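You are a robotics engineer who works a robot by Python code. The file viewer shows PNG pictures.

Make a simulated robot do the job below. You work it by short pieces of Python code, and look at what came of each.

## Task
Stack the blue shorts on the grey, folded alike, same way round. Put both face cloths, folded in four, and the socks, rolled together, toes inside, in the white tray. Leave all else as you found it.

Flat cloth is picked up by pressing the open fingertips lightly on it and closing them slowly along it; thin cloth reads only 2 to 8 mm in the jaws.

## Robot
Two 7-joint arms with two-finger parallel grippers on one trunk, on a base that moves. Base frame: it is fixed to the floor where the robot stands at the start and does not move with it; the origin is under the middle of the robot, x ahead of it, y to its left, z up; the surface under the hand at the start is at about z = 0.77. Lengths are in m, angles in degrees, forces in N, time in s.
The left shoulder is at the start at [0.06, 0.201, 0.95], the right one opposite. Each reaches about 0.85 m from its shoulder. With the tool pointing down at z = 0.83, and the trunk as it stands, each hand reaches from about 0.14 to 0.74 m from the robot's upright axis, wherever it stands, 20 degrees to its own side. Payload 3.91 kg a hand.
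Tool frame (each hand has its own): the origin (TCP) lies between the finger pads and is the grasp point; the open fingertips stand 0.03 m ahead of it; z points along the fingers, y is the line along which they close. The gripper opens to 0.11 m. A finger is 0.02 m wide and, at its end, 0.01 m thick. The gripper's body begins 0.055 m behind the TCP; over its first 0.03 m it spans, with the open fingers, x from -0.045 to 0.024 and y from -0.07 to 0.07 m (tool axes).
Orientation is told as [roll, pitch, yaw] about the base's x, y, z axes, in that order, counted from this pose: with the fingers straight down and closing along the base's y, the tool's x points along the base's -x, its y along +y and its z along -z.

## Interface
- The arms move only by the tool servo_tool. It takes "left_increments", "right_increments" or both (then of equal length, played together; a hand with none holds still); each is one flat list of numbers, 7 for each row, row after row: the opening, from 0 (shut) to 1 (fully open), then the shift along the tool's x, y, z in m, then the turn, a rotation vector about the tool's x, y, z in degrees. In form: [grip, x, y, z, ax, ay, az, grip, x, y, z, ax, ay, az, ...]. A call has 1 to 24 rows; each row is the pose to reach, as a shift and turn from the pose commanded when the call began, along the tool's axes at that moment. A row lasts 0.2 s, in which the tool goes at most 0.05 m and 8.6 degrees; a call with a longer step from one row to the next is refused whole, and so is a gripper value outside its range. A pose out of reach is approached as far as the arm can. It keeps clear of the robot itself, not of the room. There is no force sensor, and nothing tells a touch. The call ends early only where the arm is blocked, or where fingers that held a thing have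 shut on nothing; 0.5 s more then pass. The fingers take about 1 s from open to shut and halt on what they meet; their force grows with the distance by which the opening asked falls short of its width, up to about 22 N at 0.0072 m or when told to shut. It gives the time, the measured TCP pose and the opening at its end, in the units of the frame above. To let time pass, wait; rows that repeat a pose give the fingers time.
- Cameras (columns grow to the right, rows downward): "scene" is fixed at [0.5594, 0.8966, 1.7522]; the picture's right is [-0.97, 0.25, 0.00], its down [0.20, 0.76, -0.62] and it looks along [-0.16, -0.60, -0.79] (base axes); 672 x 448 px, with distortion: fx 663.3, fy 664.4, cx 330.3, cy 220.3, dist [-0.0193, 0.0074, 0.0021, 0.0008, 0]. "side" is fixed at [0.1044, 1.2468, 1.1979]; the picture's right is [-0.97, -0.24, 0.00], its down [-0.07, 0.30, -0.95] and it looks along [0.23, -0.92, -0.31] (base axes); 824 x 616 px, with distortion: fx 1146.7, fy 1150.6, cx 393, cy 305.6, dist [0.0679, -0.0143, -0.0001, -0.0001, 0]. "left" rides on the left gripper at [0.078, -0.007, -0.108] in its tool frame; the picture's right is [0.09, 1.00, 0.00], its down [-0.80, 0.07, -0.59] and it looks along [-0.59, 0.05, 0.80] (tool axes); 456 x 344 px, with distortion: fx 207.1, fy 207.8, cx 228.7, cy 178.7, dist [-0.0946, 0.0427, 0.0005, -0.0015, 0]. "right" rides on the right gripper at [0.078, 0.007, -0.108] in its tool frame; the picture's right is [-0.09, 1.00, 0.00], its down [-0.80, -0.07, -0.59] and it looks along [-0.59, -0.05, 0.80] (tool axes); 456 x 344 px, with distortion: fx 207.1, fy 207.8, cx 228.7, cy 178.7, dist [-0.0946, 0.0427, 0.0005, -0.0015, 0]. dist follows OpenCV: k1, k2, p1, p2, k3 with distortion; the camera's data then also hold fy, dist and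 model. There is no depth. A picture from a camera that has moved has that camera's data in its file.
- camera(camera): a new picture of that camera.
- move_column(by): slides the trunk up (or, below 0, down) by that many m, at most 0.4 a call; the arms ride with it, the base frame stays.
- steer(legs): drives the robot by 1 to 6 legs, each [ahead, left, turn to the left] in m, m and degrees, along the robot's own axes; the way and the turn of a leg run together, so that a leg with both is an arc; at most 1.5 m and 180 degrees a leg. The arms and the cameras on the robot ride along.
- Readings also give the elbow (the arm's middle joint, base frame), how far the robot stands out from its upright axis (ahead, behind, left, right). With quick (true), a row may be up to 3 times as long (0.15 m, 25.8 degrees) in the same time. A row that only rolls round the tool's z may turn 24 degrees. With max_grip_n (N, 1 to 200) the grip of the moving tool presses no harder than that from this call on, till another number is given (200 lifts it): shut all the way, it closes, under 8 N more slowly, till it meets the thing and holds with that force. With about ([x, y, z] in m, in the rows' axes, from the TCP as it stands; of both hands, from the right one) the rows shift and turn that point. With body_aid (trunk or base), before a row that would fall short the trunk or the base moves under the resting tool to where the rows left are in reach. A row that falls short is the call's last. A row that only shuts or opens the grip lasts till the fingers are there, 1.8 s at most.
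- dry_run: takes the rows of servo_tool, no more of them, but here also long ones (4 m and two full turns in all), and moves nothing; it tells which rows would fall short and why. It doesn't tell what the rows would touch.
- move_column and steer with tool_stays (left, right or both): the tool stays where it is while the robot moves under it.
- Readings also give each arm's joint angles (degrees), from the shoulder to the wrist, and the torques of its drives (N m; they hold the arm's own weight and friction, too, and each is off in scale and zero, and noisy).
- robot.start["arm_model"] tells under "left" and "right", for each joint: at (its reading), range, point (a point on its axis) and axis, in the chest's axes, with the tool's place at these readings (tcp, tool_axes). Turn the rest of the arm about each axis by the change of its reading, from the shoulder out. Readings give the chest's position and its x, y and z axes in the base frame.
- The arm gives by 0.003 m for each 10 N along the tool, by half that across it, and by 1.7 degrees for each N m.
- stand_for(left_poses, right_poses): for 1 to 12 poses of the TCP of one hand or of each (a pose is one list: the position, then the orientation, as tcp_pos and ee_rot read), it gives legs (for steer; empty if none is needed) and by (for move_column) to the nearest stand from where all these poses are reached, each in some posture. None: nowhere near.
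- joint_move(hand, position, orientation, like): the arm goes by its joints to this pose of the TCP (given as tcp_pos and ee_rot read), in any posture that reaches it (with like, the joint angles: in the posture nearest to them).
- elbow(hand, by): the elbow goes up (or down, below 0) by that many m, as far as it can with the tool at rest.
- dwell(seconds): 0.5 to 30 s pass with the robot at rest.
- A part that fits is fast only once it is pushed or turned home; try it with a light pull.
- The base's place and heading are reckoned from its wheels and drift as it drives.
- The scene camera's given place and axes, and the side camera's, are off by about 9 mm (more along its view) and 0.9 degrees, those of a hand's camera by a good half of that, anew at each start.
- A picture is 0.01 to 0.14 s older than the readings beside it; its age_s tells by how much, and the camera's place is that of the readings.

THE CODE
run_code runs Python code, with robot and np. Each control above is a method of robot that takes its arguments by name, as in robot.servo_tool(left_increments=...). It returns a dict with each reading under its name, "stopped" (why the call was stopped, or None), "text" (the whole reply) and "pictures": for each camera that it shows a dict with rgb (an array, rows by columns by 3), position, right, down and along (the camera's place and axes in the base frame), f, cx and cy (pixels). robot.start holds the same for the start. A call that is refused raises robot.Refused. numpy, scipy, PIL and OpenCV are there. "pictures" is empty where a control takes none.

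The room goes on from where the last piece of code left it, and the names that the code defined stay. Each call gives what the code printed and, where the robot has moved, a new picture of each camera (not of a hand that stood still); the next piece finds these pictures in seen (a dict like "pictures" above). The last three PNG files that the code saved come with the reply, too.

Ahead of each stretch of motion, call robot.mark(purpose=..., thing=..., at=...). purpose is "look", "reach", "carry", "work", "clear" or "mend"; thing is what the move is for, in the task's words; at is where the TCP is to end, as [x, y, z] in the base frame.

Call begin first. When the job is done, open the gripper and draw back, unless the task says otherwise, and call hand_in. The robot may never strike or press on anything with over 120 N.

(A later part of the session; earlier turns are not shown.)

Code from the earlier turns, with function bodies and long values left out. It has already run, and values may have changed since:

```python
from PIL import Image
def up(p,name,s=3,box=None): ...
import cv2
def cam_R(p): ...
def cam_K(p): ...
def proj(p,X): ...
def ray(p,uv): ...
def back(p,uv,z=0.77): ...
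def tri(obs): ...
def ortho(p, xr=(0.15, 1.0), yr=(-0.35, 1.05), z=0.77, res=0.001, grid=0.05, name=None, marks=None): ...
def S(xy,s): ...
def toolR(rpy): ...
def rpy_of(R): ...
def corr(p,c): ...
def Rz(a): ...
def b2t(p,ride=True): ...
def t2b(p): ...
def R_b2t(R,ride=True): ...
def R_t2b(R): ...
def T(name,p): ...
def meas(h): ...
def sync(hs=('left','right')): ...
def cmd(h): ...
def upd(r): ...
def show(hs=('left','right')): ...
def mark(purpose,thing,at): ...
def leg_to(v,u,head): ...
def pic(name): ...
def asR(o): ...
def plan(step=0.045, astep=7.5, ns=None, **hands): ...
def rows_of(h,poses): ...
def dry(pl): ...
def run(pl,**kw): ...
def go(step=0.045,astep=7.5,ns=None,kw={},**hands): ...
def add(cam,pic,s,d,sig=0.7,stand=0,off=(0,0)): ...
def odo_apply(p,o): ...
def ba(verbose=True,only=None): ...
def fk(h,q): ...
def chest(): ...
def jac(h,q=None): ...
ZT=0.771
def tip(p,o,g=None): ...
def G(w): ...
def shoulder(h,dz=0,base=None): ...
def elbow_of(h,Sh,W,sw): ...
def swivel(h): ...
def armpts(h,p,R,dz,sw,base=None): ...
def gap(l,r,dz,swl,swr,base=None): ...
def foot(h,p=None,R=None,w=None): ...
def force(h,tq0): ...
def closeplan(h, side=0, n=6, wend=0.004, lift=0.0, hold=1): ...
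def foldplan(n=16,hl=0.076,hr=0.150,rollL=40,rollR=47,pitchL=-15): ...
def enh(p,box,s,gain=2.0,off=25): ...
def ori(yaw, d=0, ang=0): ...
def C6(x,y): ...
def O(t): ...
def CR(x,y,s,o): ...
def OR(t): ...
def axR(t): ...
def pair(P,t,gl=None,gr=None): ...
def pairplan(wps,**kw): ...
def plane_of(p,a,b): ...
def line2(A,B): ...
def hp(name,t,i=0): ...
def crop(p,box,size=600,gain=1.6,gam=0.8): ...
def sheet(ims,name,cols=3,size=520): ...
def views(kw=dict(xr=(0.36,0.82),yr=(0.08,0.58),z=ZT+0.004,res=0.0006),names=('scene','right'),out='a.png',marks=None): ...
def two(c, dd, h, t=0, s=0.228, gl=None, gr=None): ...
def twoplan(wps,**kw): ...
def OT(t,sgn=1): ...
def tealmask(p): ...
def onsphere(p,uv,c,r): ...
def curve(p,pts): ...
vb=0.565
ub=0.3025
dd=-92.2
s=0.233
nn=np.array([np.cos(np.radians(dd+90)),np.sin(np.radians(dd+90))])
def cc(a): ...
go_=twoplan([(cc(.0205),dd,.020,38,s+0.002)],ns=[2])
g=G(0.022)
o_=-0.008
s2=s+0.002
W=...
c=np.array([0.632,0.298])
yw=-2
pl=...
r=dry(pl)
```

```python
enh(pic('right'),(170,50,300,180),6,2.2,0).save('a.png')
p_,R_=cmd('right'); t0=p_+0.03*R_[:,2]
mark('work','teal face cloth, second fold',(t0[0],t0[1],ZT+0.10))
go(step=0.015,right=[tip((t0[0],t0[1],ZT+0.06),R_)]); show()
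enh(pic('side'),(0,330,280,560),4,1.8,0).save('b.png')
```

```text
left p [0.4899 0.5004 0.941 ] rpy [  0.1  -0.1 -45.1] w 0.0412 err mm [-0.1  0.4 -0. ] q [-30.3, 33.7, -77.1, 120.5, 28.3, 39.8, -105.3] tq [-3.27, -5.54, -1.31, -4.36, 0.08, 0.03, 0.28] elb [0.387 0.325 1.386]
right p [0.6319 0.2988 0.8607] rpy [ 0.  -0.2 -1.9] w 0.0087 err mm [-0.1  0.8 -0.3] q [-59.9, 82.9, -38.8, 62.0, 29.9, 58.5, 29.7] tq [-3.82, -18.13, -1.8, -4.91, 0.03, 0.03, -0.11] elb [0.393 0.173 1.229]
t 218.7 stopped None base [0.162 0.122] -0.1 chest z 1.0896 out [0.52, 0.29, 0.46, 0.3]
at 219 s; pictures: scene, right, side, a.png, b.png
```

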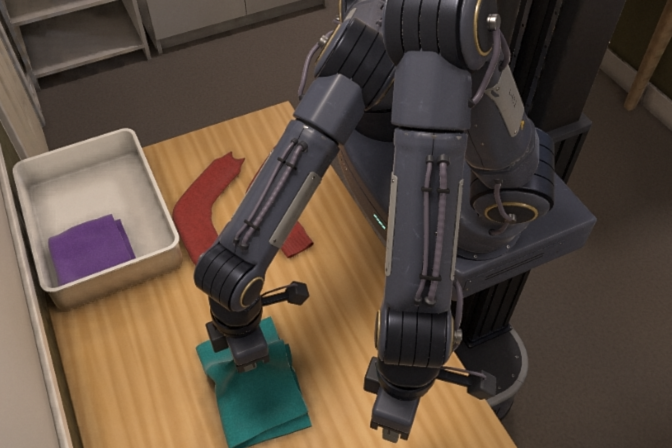

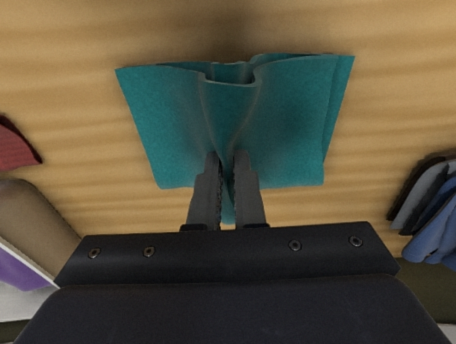

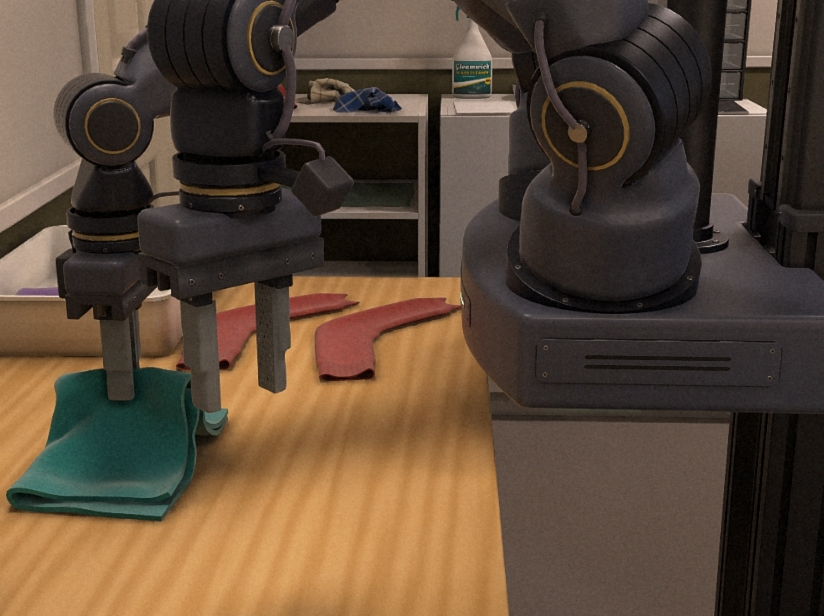

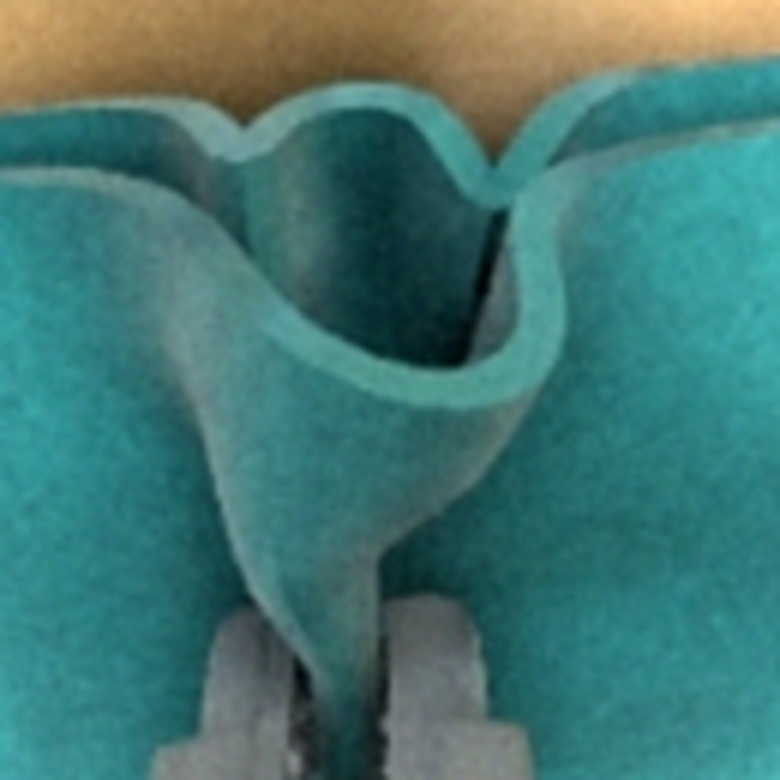

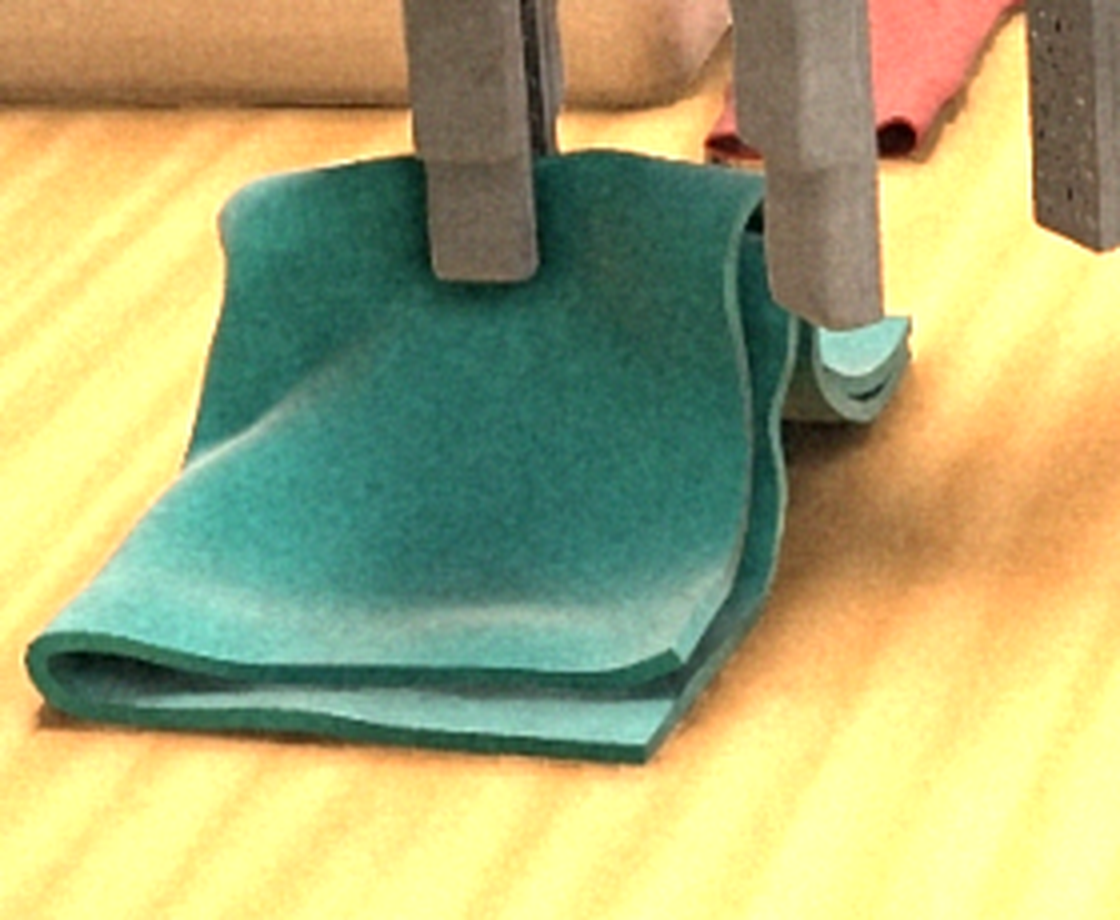

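```python
p=pic('scene')
def onv(p,uv,v):
    d=ray(p,uv)[0]; return p['position']+d*(v-p['position'][0])/d[0]
for uv in [(45,140),(20,150),(8,130),(0,60),(20,60)]: print(uv,np.round(onv(p,uv,0.89),3))
enh(p,(0,0,200,320),3,1.3,0).save('a.png')
VC=0.808
def sweep(VC,t0=8):
    return [tip((0.645,0.27,ZT+0.17),ori(-1)),tip((0.70,0.13,ZT+0.215),OT(0,-1)),tip((VC,-0.22,ZT+0.215),OT(4,-1)),tip((VC,-0.325,ZT+0.20),OT(t0,-1)),tip((VC,-0.345,0.918),OT(t0,-1))]
def lay(VC):
    return [tip((VC,-0.259,0.905),OT(6,-1)),tip((VC,-0.229,0.873),OT(12,-1)),tip((VC,-0.204,0.836),OT(22,-1)),tip((VC,-0.179,0.81),OT(33,-1)),tip((VC,-0.154,0.80),OT(40,-1))]
for t0 in (4,8,12):
    w=sweep(VC,t0)+lay(VC); pl=plan(step=0.1,astep=20,right=w); r=dry(pl); print(t0,len(pl['right']),r['text'][:400])
```

```text
(45, 140) [ 0.89  -0.952  0.292]
(20, 150) [ 0.89  -0.401  0.756]
(8, 130) [ 0.89  -0.379  0.833]
(0, 60) [ 0.89  -0.772  0.729]
(20, 60) [ 0.89  -1.299  0.357]
DRY n=16: every row is in reach
4 16 every row is in reach
DRY n=16: every row is in reach
8 16 every row is in reach
DRY n=16: every row is in reach
12 16 every row is in reach
at 219 s; pictures: scene, side, a.png
```

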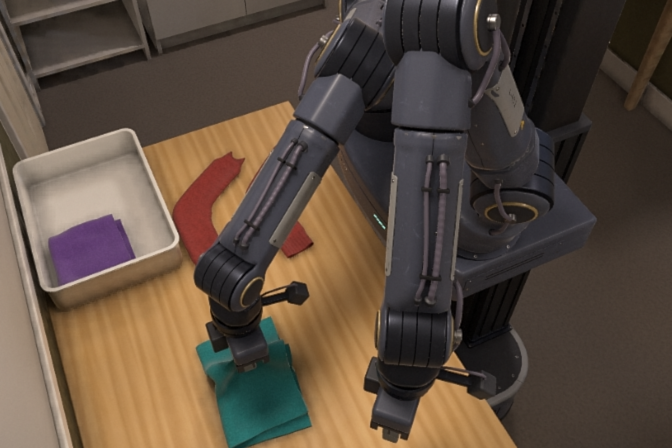

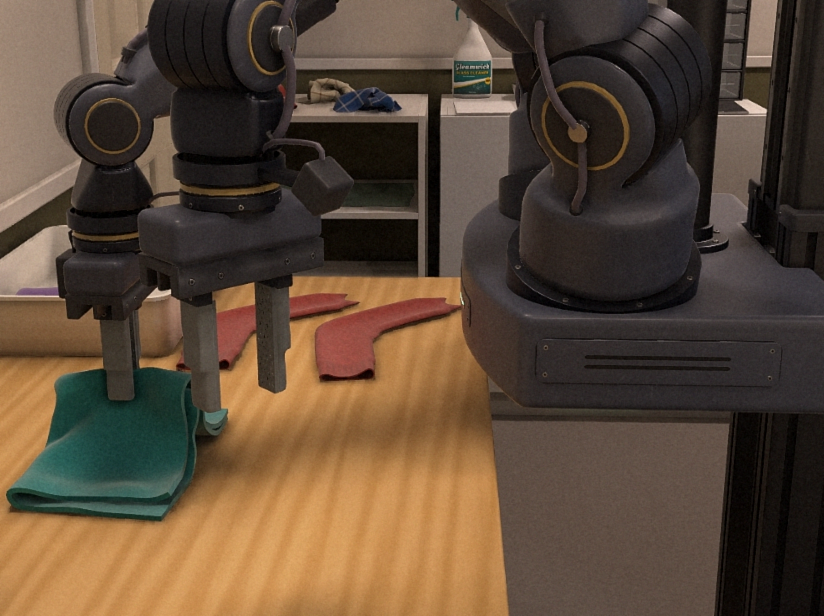

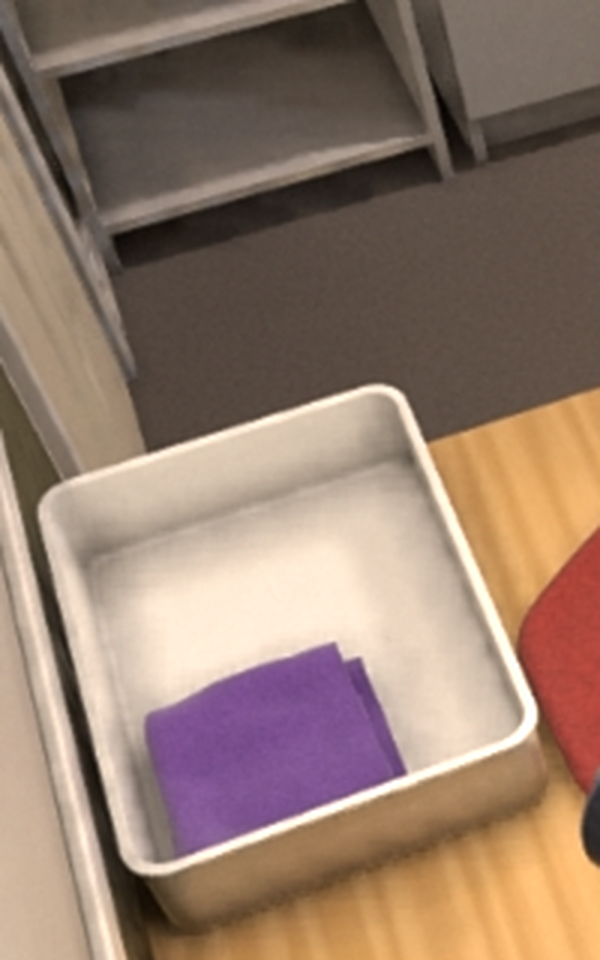

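```python
w=sweep(VC,6)
pl=plan(step=[0.02,0.035,0.045,0.035,0.025],astep=7,right=w)
r=dry(pl); print(len(pl['right']),r['text'][:400])
if 'every row' in r['text']:
    mark('carry','teal face cloth',(VC,-0.154,0.823))
    run(pl); show()
    ps={n:pic(n) for n in ('scene','side','right')}
    a=enh(ps['scene'],(0,20,200,320),3,1.5,0); b=enh(ps['side'],(30,100,230,400),3,1.8,0); c=enh(ps['right'],(130,0,330,300),3,1.8,0)
    Image.fromarray(np.hstack([np.array(x) for x in(a,b,c)])).save('a.png')
```

```text
DRY n=27: every row is in reach
27 every row is in reach
left p [0.4898 0.4988 0.9418] rpy [  0.1  -0.1 -45.1] w 0.0412 err mm [-0.2 -1.2  0.8] q [-30.4, 33.5, -77.3, 120.6, 28.2, 39.8, -105.4] tq [-3.05, -5.68, -1.67, -4.3, 0.12, 0.1, 0.25] elb [0.386 0.325 1.387]
right p [ 0.8083 -0.3409  0.9481] rpy [-5.9 -0.2  0.5] w 0.0086 err mm [0.3 1.  0.3] q [8.8, 67.2, -44.9, 28.5, 17.8, 79.1, -27.5] tq [-6.64, -19.95, -0.63, -6.34, -0.19, 0.03, -0.06] elb [ 0.531 -0.176  1.196]
t 225.7 stopped None base [0.162 0.122] -0.1 chest z 1.0894 out [0.7, 0.29, 0.46, 0.51]
at 226 s; pictures: scene, right, side, a.png
```

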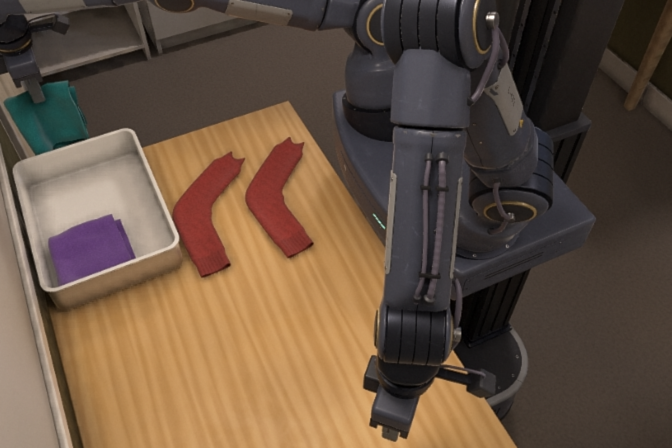

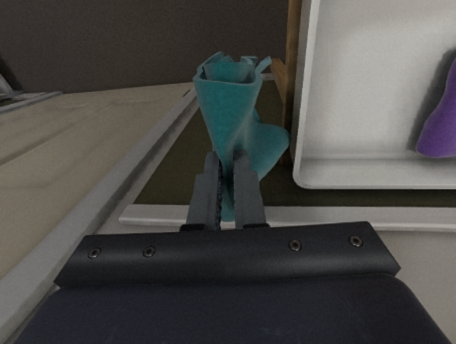

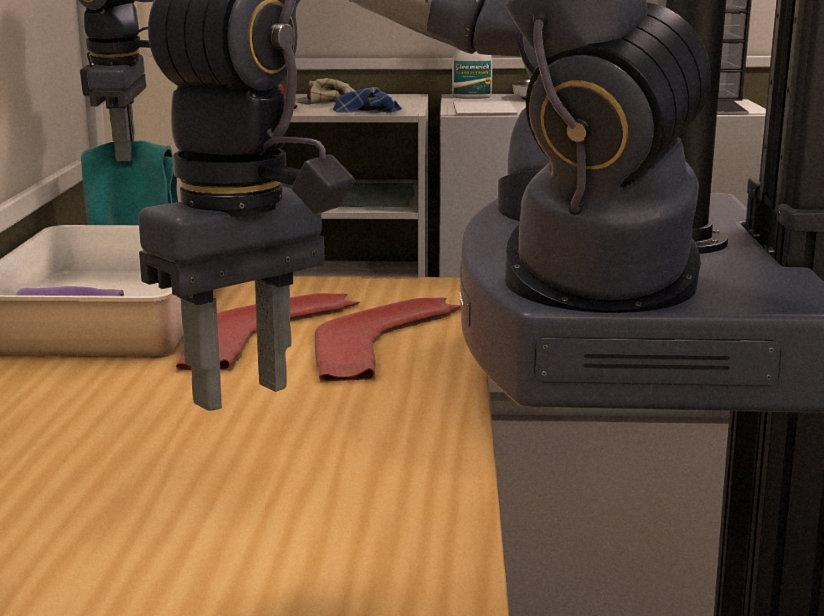

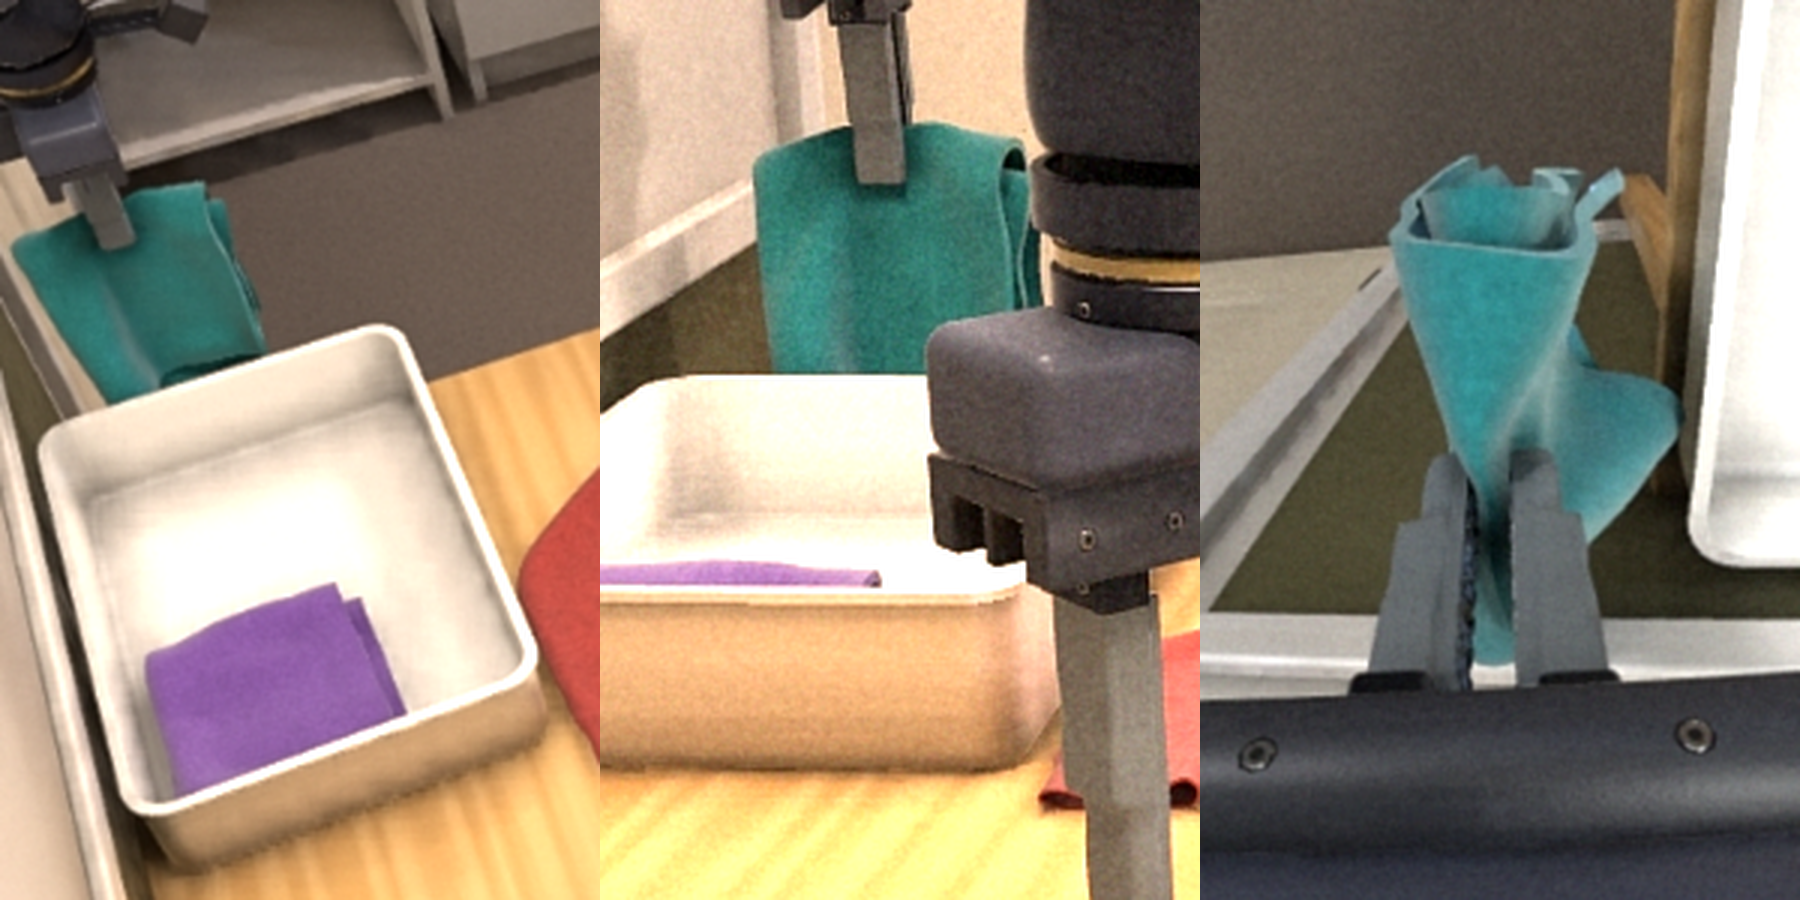

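```python
w=lay(VC)
pl=plan(step=[0.02,0.016,0.016,0.014,0.012],astep=5,right=w)
r=dry(pl); print(len(pl['right']),r['text'][:400])
if 'every row' in r['text']:
    mark('carry','teal face cloth',(VC,-0.135,0.823))
    run(pl); show()
    ps={n:pic(n) for n in ('scene','side','right')}
    a=enh(ps['scene'],(0,80,200,320),4,1.5,0); c=enh(ps['right'],(60,10,330,250),4,1.8,0)
    Image.fromarray(np.hstack([np.array(x) for x in(a,c)])).save('a.png')
```

```text
DRY n=18: every row is in reach
18 every row is in reach
left p [0.4899 0.4996 0.9414] rpy [  0.1  -0.1 -45.1] w 0.0412 err mm [-0.1 -0.4  0.4] q [-30.2, 33.6, -77.1, 120.6, 28.3, 39.7, -105.5] tq [-2.98, -5.87, -1.53, -4.36, 0.17, 0.05, 0.27] elb [0.387 0.326 1.387]
right p [ 0.8076 -0.1343  0.8227] rpy [-40.    0.1   0.7] w 0.0085 err mm [-0.2  0.4 -0.3] q [-24.8, 93.3, -64.2, 47.1, 8.0, 62.2, 9.1] tq [-6.25, -18.58, -3.5, -3.33, -0.65, 0.16, -0.03] elb [0.531 0.054 1.121]
t 232.1 stopped None base [0.162 0.122] -0.1 chest z 1.0902 out [0.69, 0.29, 0.46, 0.29]
at 232 s; pictures: scene, right, side, a.png
```

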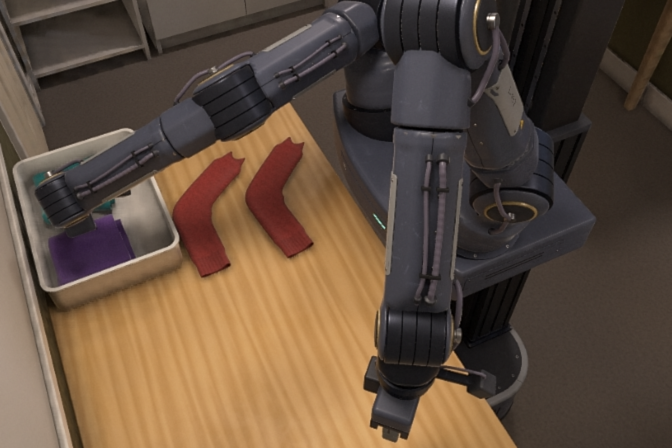

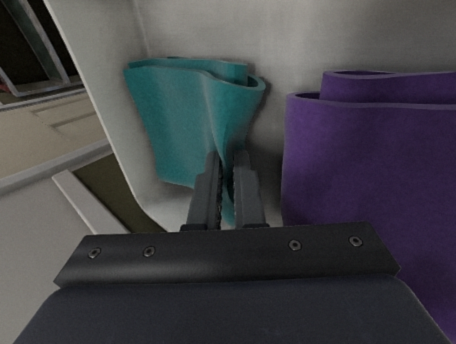

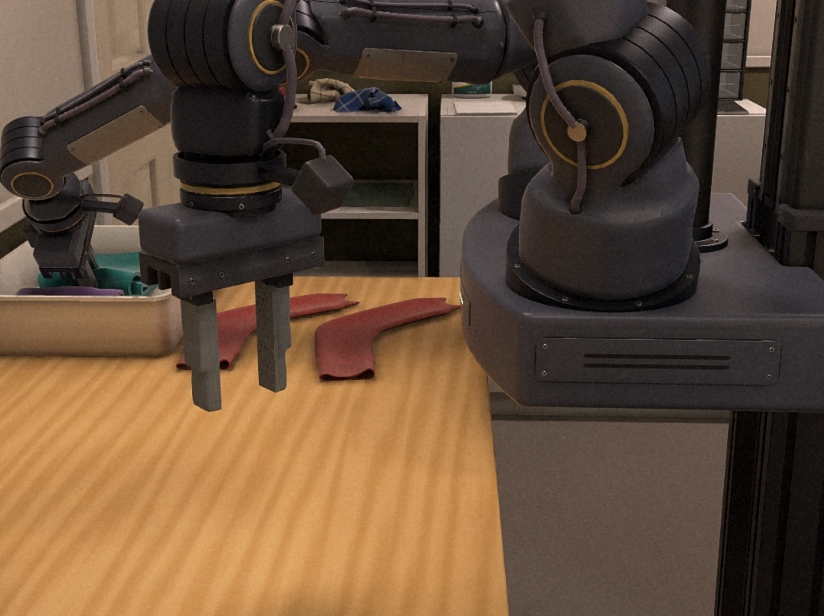

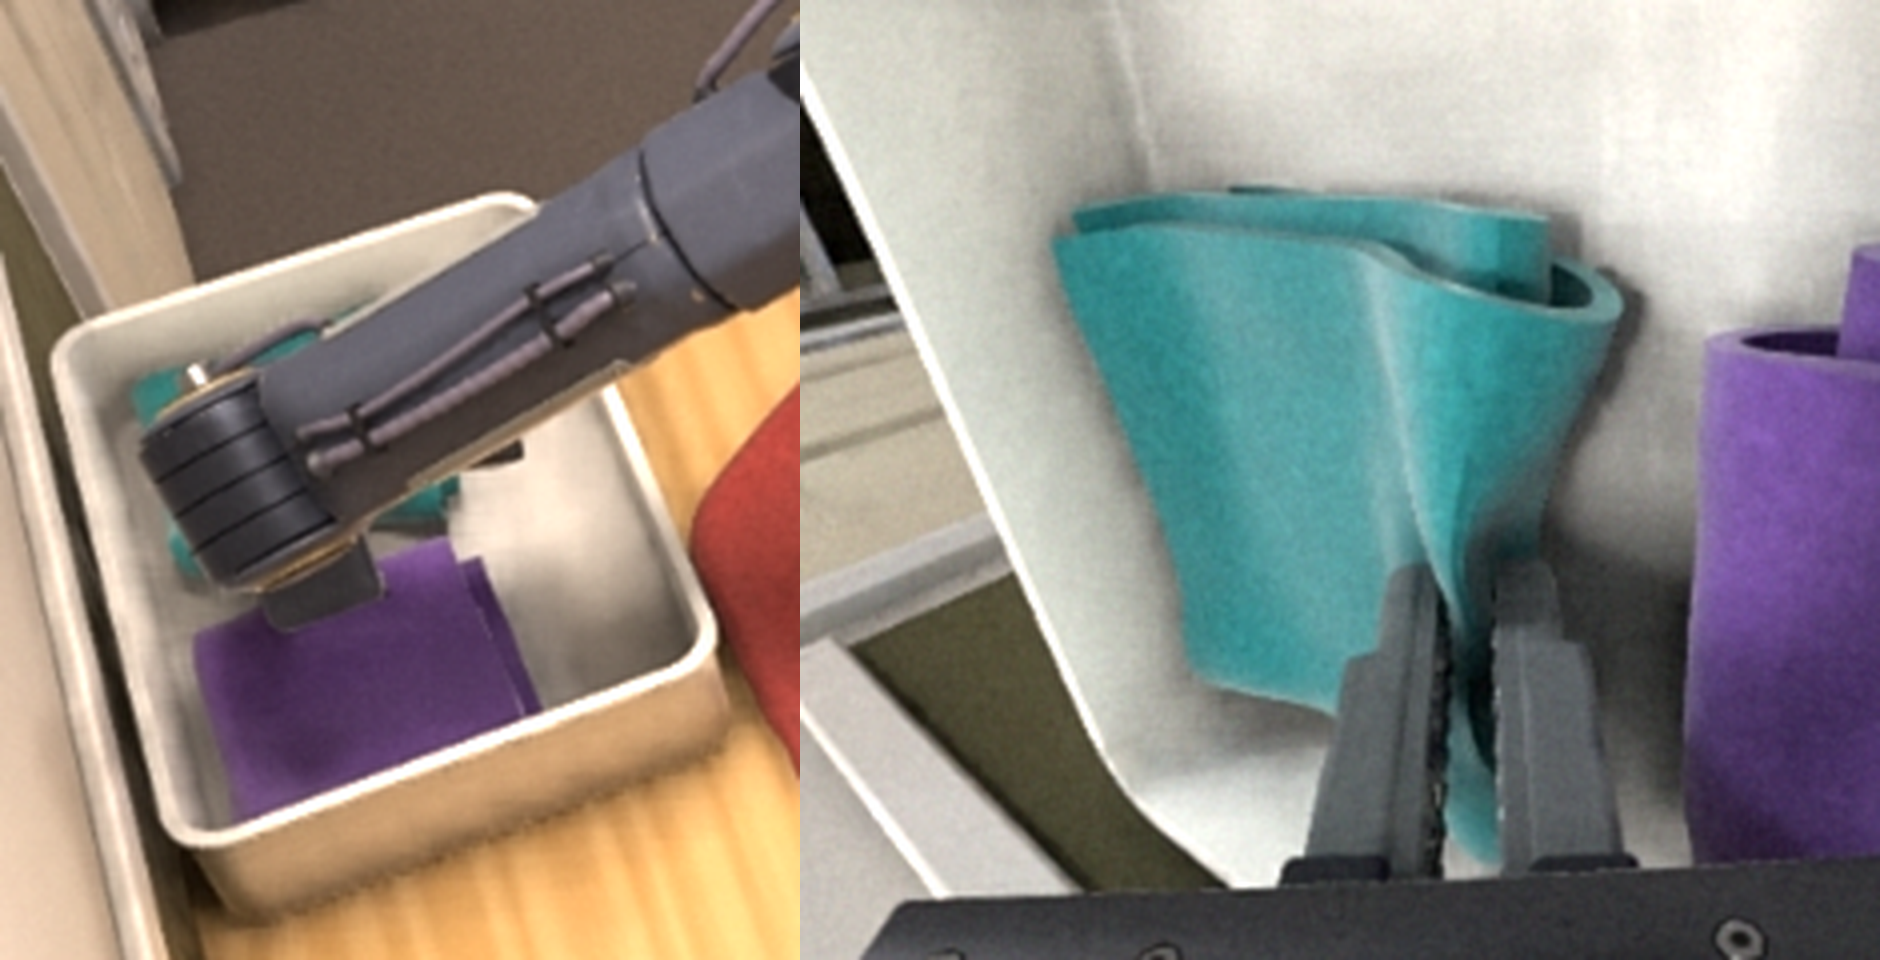

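```python
pr=ps['right']; o=(60,10)
for nm,xy,zs in [('teal end near',(1055-800,240),(0.79,0.80,0.81)),('teal end far',(1195-800,675),(0.79,0.80,0.81)),('floor junction',(1150-800,150),(0.776,)),('teal fold near',(1620-800,300),(0.795,)),('purple fold near',(1705-800,345),(0.79,)),('purple fold mid',(1690-800,750),(0.79,))]:
    print(nm,[np.round(back(pr,CR(*xy,4,o),z),3) for z in zs])
print('tri far end',tri([(pr,CR(1195-800,675,4,o)),(ps['scene'],CR(133,380,4,(0,80)))]))
enh(ps['side'],(20,230,200,310),8,1.8,0).save('a.png')
```

```text
teal end near [array([[ 0.749, -0.304,  0.79 ]]), array([[ 0.747, -0.282,  0.8  ]]), array([[ 0.745, -0.259,  0.81 ]])]
teal end far [array([[ 0.894, -0.304,  0.79 ]]), array([[ 0.878, -0.282,  0.8  ]]), array([[ 0.863, -0.259,  0.81 ]])]
floor junction [array([[ 0.731, -0.269,  0.776]])]
teal fold near [array([[ 0.751, -0.125,  0.795]])]
purple fold near [array([[ 0.757, -0.114,  0.79 ]])]
purple fold mid [array([[ 0.83 , -0.111,  0.79 ]])]
tri far end (array([ 0.86866467, -0.26501534,  0.80581407]), [0.0018363414953323498, 0.0018363414953326])
at 232 s; pictures: a.png
```

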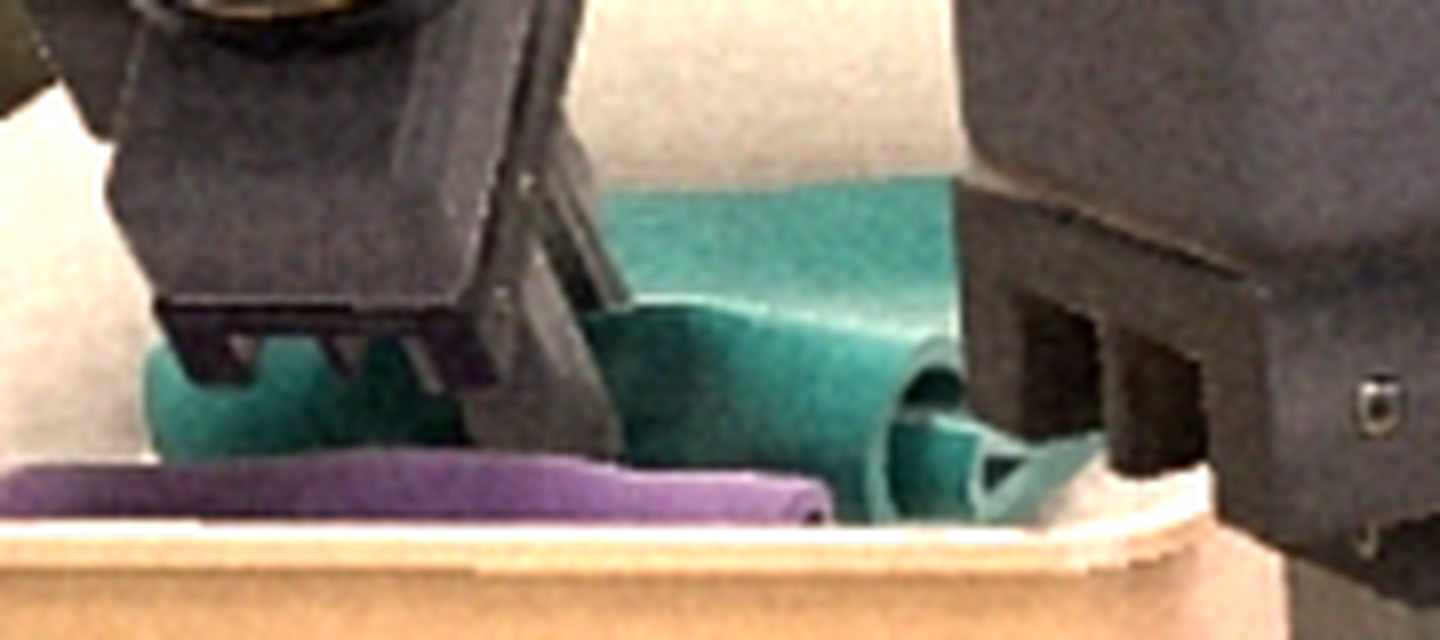

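```python
g=G(0.022)
mark('carry','teal face cloth',(VC,-0.119,0.824))
go(step=0.008,right=[tip((VC,-0.138,0.801),OT(40,-1))])
pl=plan(step=[0.012,0.012,0.012,0.012,0.03,0.04],astep=6,ns=[3,0,0,0,0,0],right=[tip((VC,-0.137,0.803),OT(38,-1),g),tip((VC,-0.128,0.807),OT(25,-1),g),tip((VC,-0.112,0.807),OT(12,-1),g),tip((VC,-0.088,0.8075),OT(5,-1),g),tip((VC-0.01,-0.08,0.86),OT(0,-1),g),tip((0.745,-0.11,0.94),ori(8),G(0.03))])
r=dry(pl); print(len(pl['right']),r['text'][:400])
if 'every row' in r['text']:
    mark('clear','teal face cloth',(0.745,-0.11,0.97))
    run(pl); show()
    ps={n:pic(n) for n in ('scene','side','right')}
    a=enh(ps['scene'],(0,80,200,320),4,1.5,0); c=enh(ps['right'],(90,10,360,250),4,1.6,0)
    Image.fromarray(np.hstack([np.array(x) for x in(a,c)])).save('a.png')
    enh(ps['side'],(0,215,230,310),7,1.8,0).save('b.png')
```

```text
DRY n=16: every row is in reach
16 every row is in reach
left p [0.4899 0.4994 0.9415] rpy [  0.1  -0.1 -45.1] w 0.0412 err mm [-0.1 -0.6  0.5] q [-30.0, 33.7, -76.9, 120.5, 28.4, 39.7, -105.5] tq [-2.74, -5.7, -1.28, -4.62, 0.1, 0.13, 0.22] elb [0.388 0.326 1.387]
right p [ 0.7448 -0.1105  0.9704] rpy [-0.2 -0.2  8. ] w 0.0299 err mm [-0.2 -0.5  0.4] q [-25.2, 53.9, -46.0, 72.2, 17.4, 62.8, -21.6] tq [-5.47, -14.42, -1.09, -5.72, -0.05, 0.19, -0.04] elb [ 0.471 -0.045  1.318]
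t 236.8 stopped None base [0.162 0.122] -0.1 chest z 1.0907 out [0.63, 0.29, 0.46, 0.29]
at 237 s; pictures: scene, right, side, a.png, b.png
```

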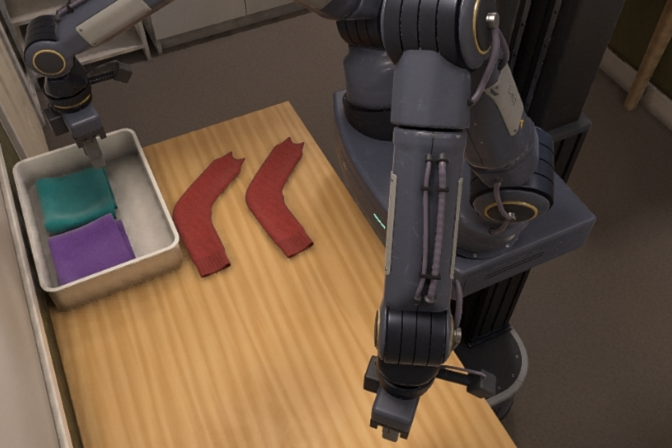

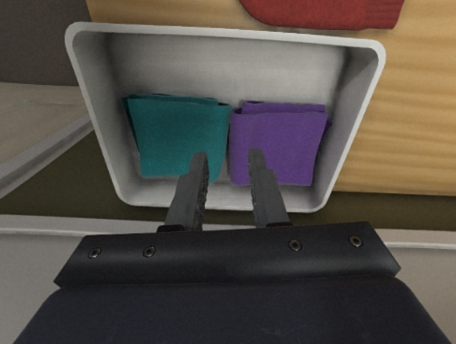

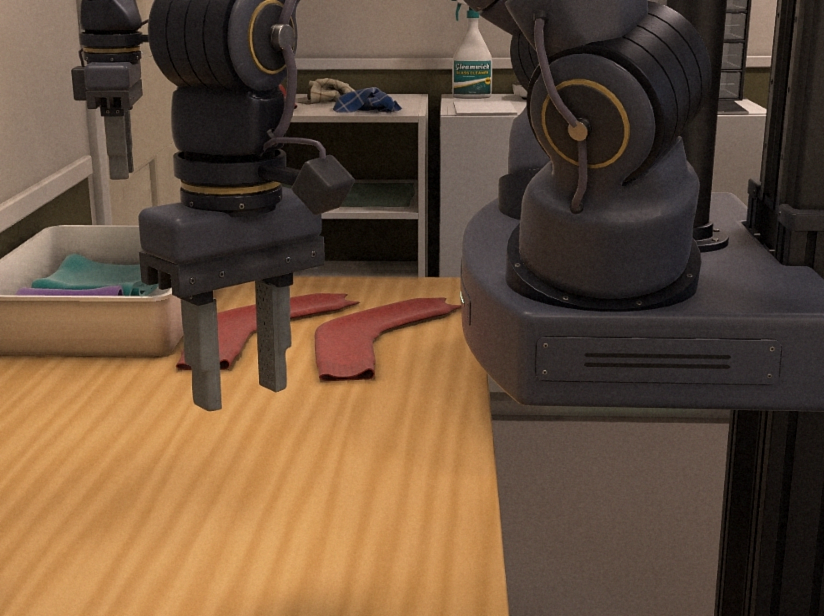

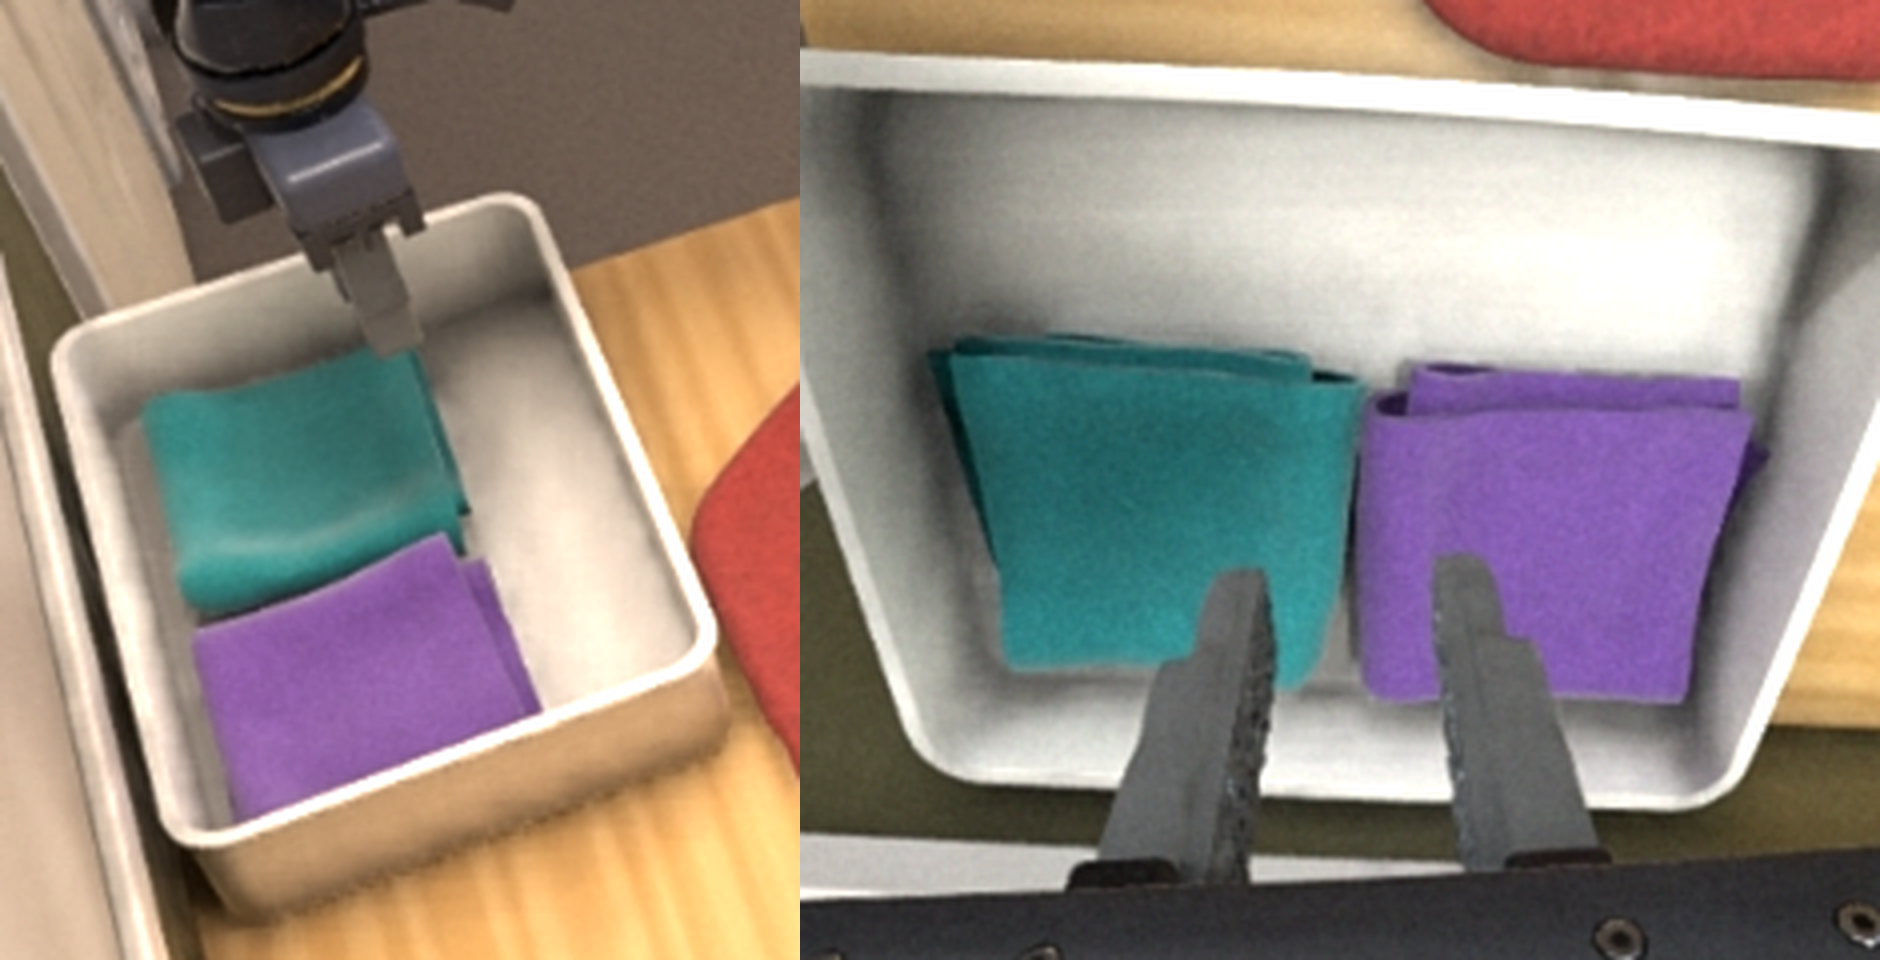

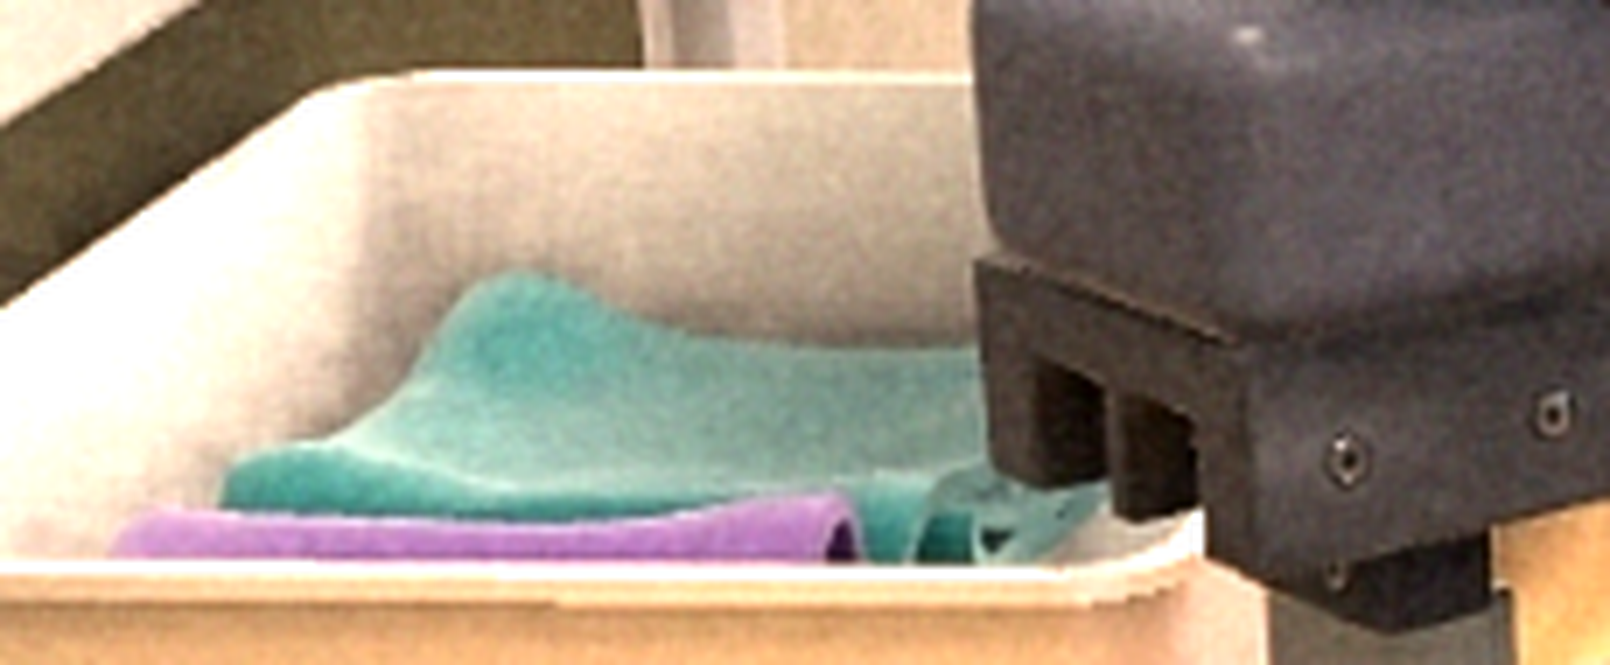

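```python
def onu(p,uv,u):
    d=ray(p,uv)[0]; return p['position']+d*(u-p['position'][1])/d[1]
for u_ in (-0.24,-0.255): print(np.round(onu(ps['side'],CR(525,270,7,(0,215)),u_),3),np.round(onu(ps['side'],CR(850,347,7,(0,215)),u_),3))
print(np.round(onu(ps['side'],CR(290,445,7,(0,215)),-0.135),3),np.round(onu(ps['side'],CR(180,507,7,(0,215)),-0.10),3),np.round(onu(ps['side'],CR(820,492,7,(0,215)),-0.10),3))
a=enh(ps['right'],(110,80,240,200),8,2.8,0); b=enh(ps['scene'],(20,150,140,246),10,2.2,0)
Image.fromarray(np.hstack([np.array(x) for x in(a,b)])).save('a.png')
Image.fromarray(np.hstack([ortho(ps[n],xr=(0.64,0.92),yr=(-0.31,0.07),z=0.79,res=0.0005) for n in ('scene','right')])).save('b.png')
```

```text
[ 0.856 -0.24   0.807] [ 0.796 -0.24   0.793]
[ 0.862 -0.255  0.803] [ 0.8   -0.255  0.789]
[ 0.864 -0.135  0.803] [ 0.871 -0.1    0.802] [ 0.76  -0.1    0.807]
at 237 s; pictures: b.png
```

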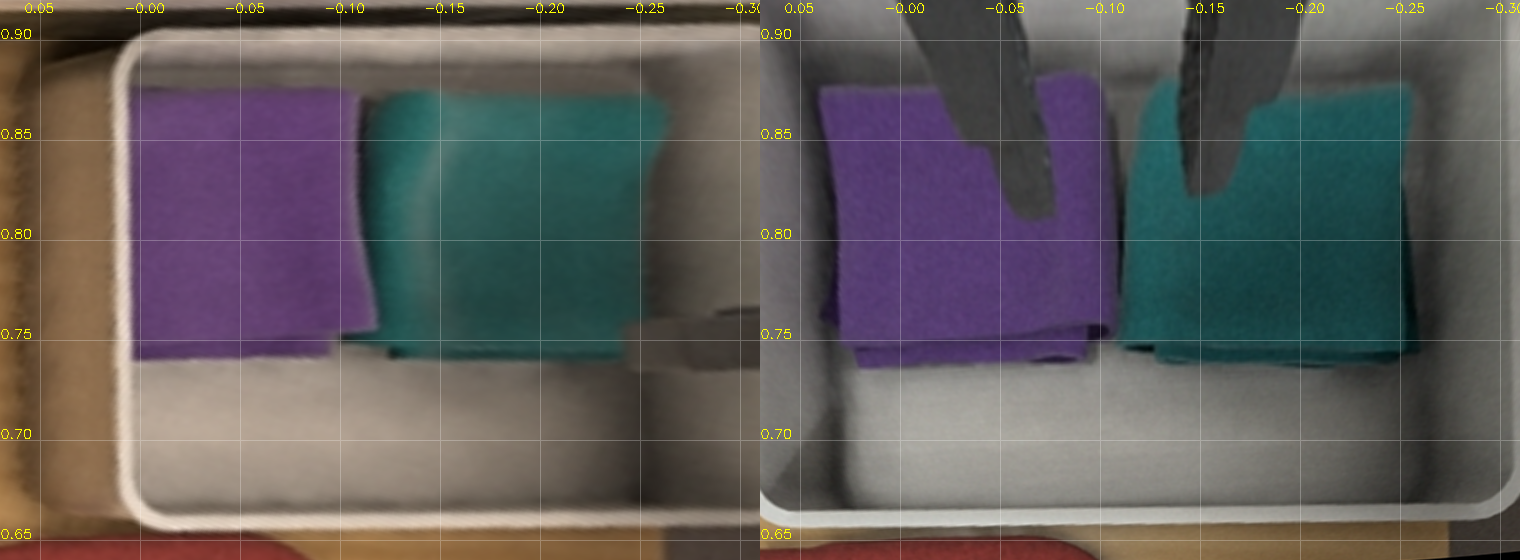

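```python
ps={n:pic(n) for n in ('scene','side')}
ortho(ps['scene'],xr=(0.30,0.70),yr=(-0.24,0.16),z=ZT+0.005,res=0.0004,grid=0.02*2.5,name='a.png')
enh(ps['side'],(165,275,475,395),5,1.5,0).save('b.png')
def redmask(im):
    g=im.astype(float); return (g[...,0]>2.0*g[...,1])&(g[...,0]>45)
im=ortho(ps['scene'],xr=(0.30,0.70),yr=(-0.24,0.16),z=ZT+0.005,res=0.0005,grid=0)
m=redmask(im).astype(np.uint8); n,lab=cv2.connectedComponents(m)
SK=[]
for k in range(1,n):
    ys,xs=np.nonzero(lab==k)
    if len(ys)>5000: SK.append(np.stack([0.70-ys*0.0005,0.16-xs*0.0005],1))
SK.sort(key=lambda a:a[:,0].mean())
for S_ in SK:
    print('area',len(S_)*0.0005**2,'centroid',S_.mean(0))
    for u_ in np.arange(0.10,-0.19,-0.02):
        s_=S_[abs(S_[:,1]-u_)<0.0006]
        if len(s_): print('  u %.2f v %.3f..%.3f mid %.3f'%(u_,s_[:,0].min(),s_[:,0].max(),(s_[:,0].min()+s_[:,0].max())/2))
```

```text
area 0.01887225 centroid [ 0.44954    -0.03717919]
  u 0.10 v 0.435..0.491 mid 0.463
  u 0.08 v 0.438..0.494 mid 0.466
  u 0.06 v 0.438..0.499 mid 0.468
  u 0.04 v 0.441..0.502 mid 0.471
  u 0.02 v 0.444..0.505 mid 0.474
  u -0.00 v 0.446..0.508 mid 0.477
  u -0.02 v 0.444..0.510 mid 0.477
  u -0.04 v 0.440..0.511 mid 0.476
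  u -0.06 v 0.424..0.506 mid 0.465
  u -0.08 v 0.403..0.493 mid 0.448
  u -0.10 v 0.381..0.473 mid 0.427
  u -0.12 v 0.361..0.451 mid 0.406
  u -0.14 v 0.351..0.427 mid 0.389
  u -0.16 v 0.368..0.405 mid 0.386
area 0.01900775 centroid [ 0.58897212 -0.05909228]
  u 0.08 v 0.590..0.644 mid 0.617
  u 0.06 v 0.590..0.645 mid 0.618
  u 0.04 v 0.588..0.649 mid 0.619
  u 0.02 v 0.589..0.649 mid 0.619
  u -0.00 v 0.589..0.650 mid 0.620
  u -0.02 v 0.590..0.651 mid 0.621
  u -0.04 v 0.586..0.651 mid 0.619
  u -0.06 v 0.579..0.651 mid 0.615
  u -0.08 v 0.560..0.647 mid 0.604
  u -0.10 v 0.533..0.633 mid 0.583
  u -0.12 v 0.503..0.611 mid 0.557
  u -0.14 v 0.488..0.584 mid 0.536
  u -0.16 v 0.489..0.556 mid 0.522
  u -0.18 v 0.493..0.511 mid 0.502
at 237 s; pictures: a.png, b.png
```

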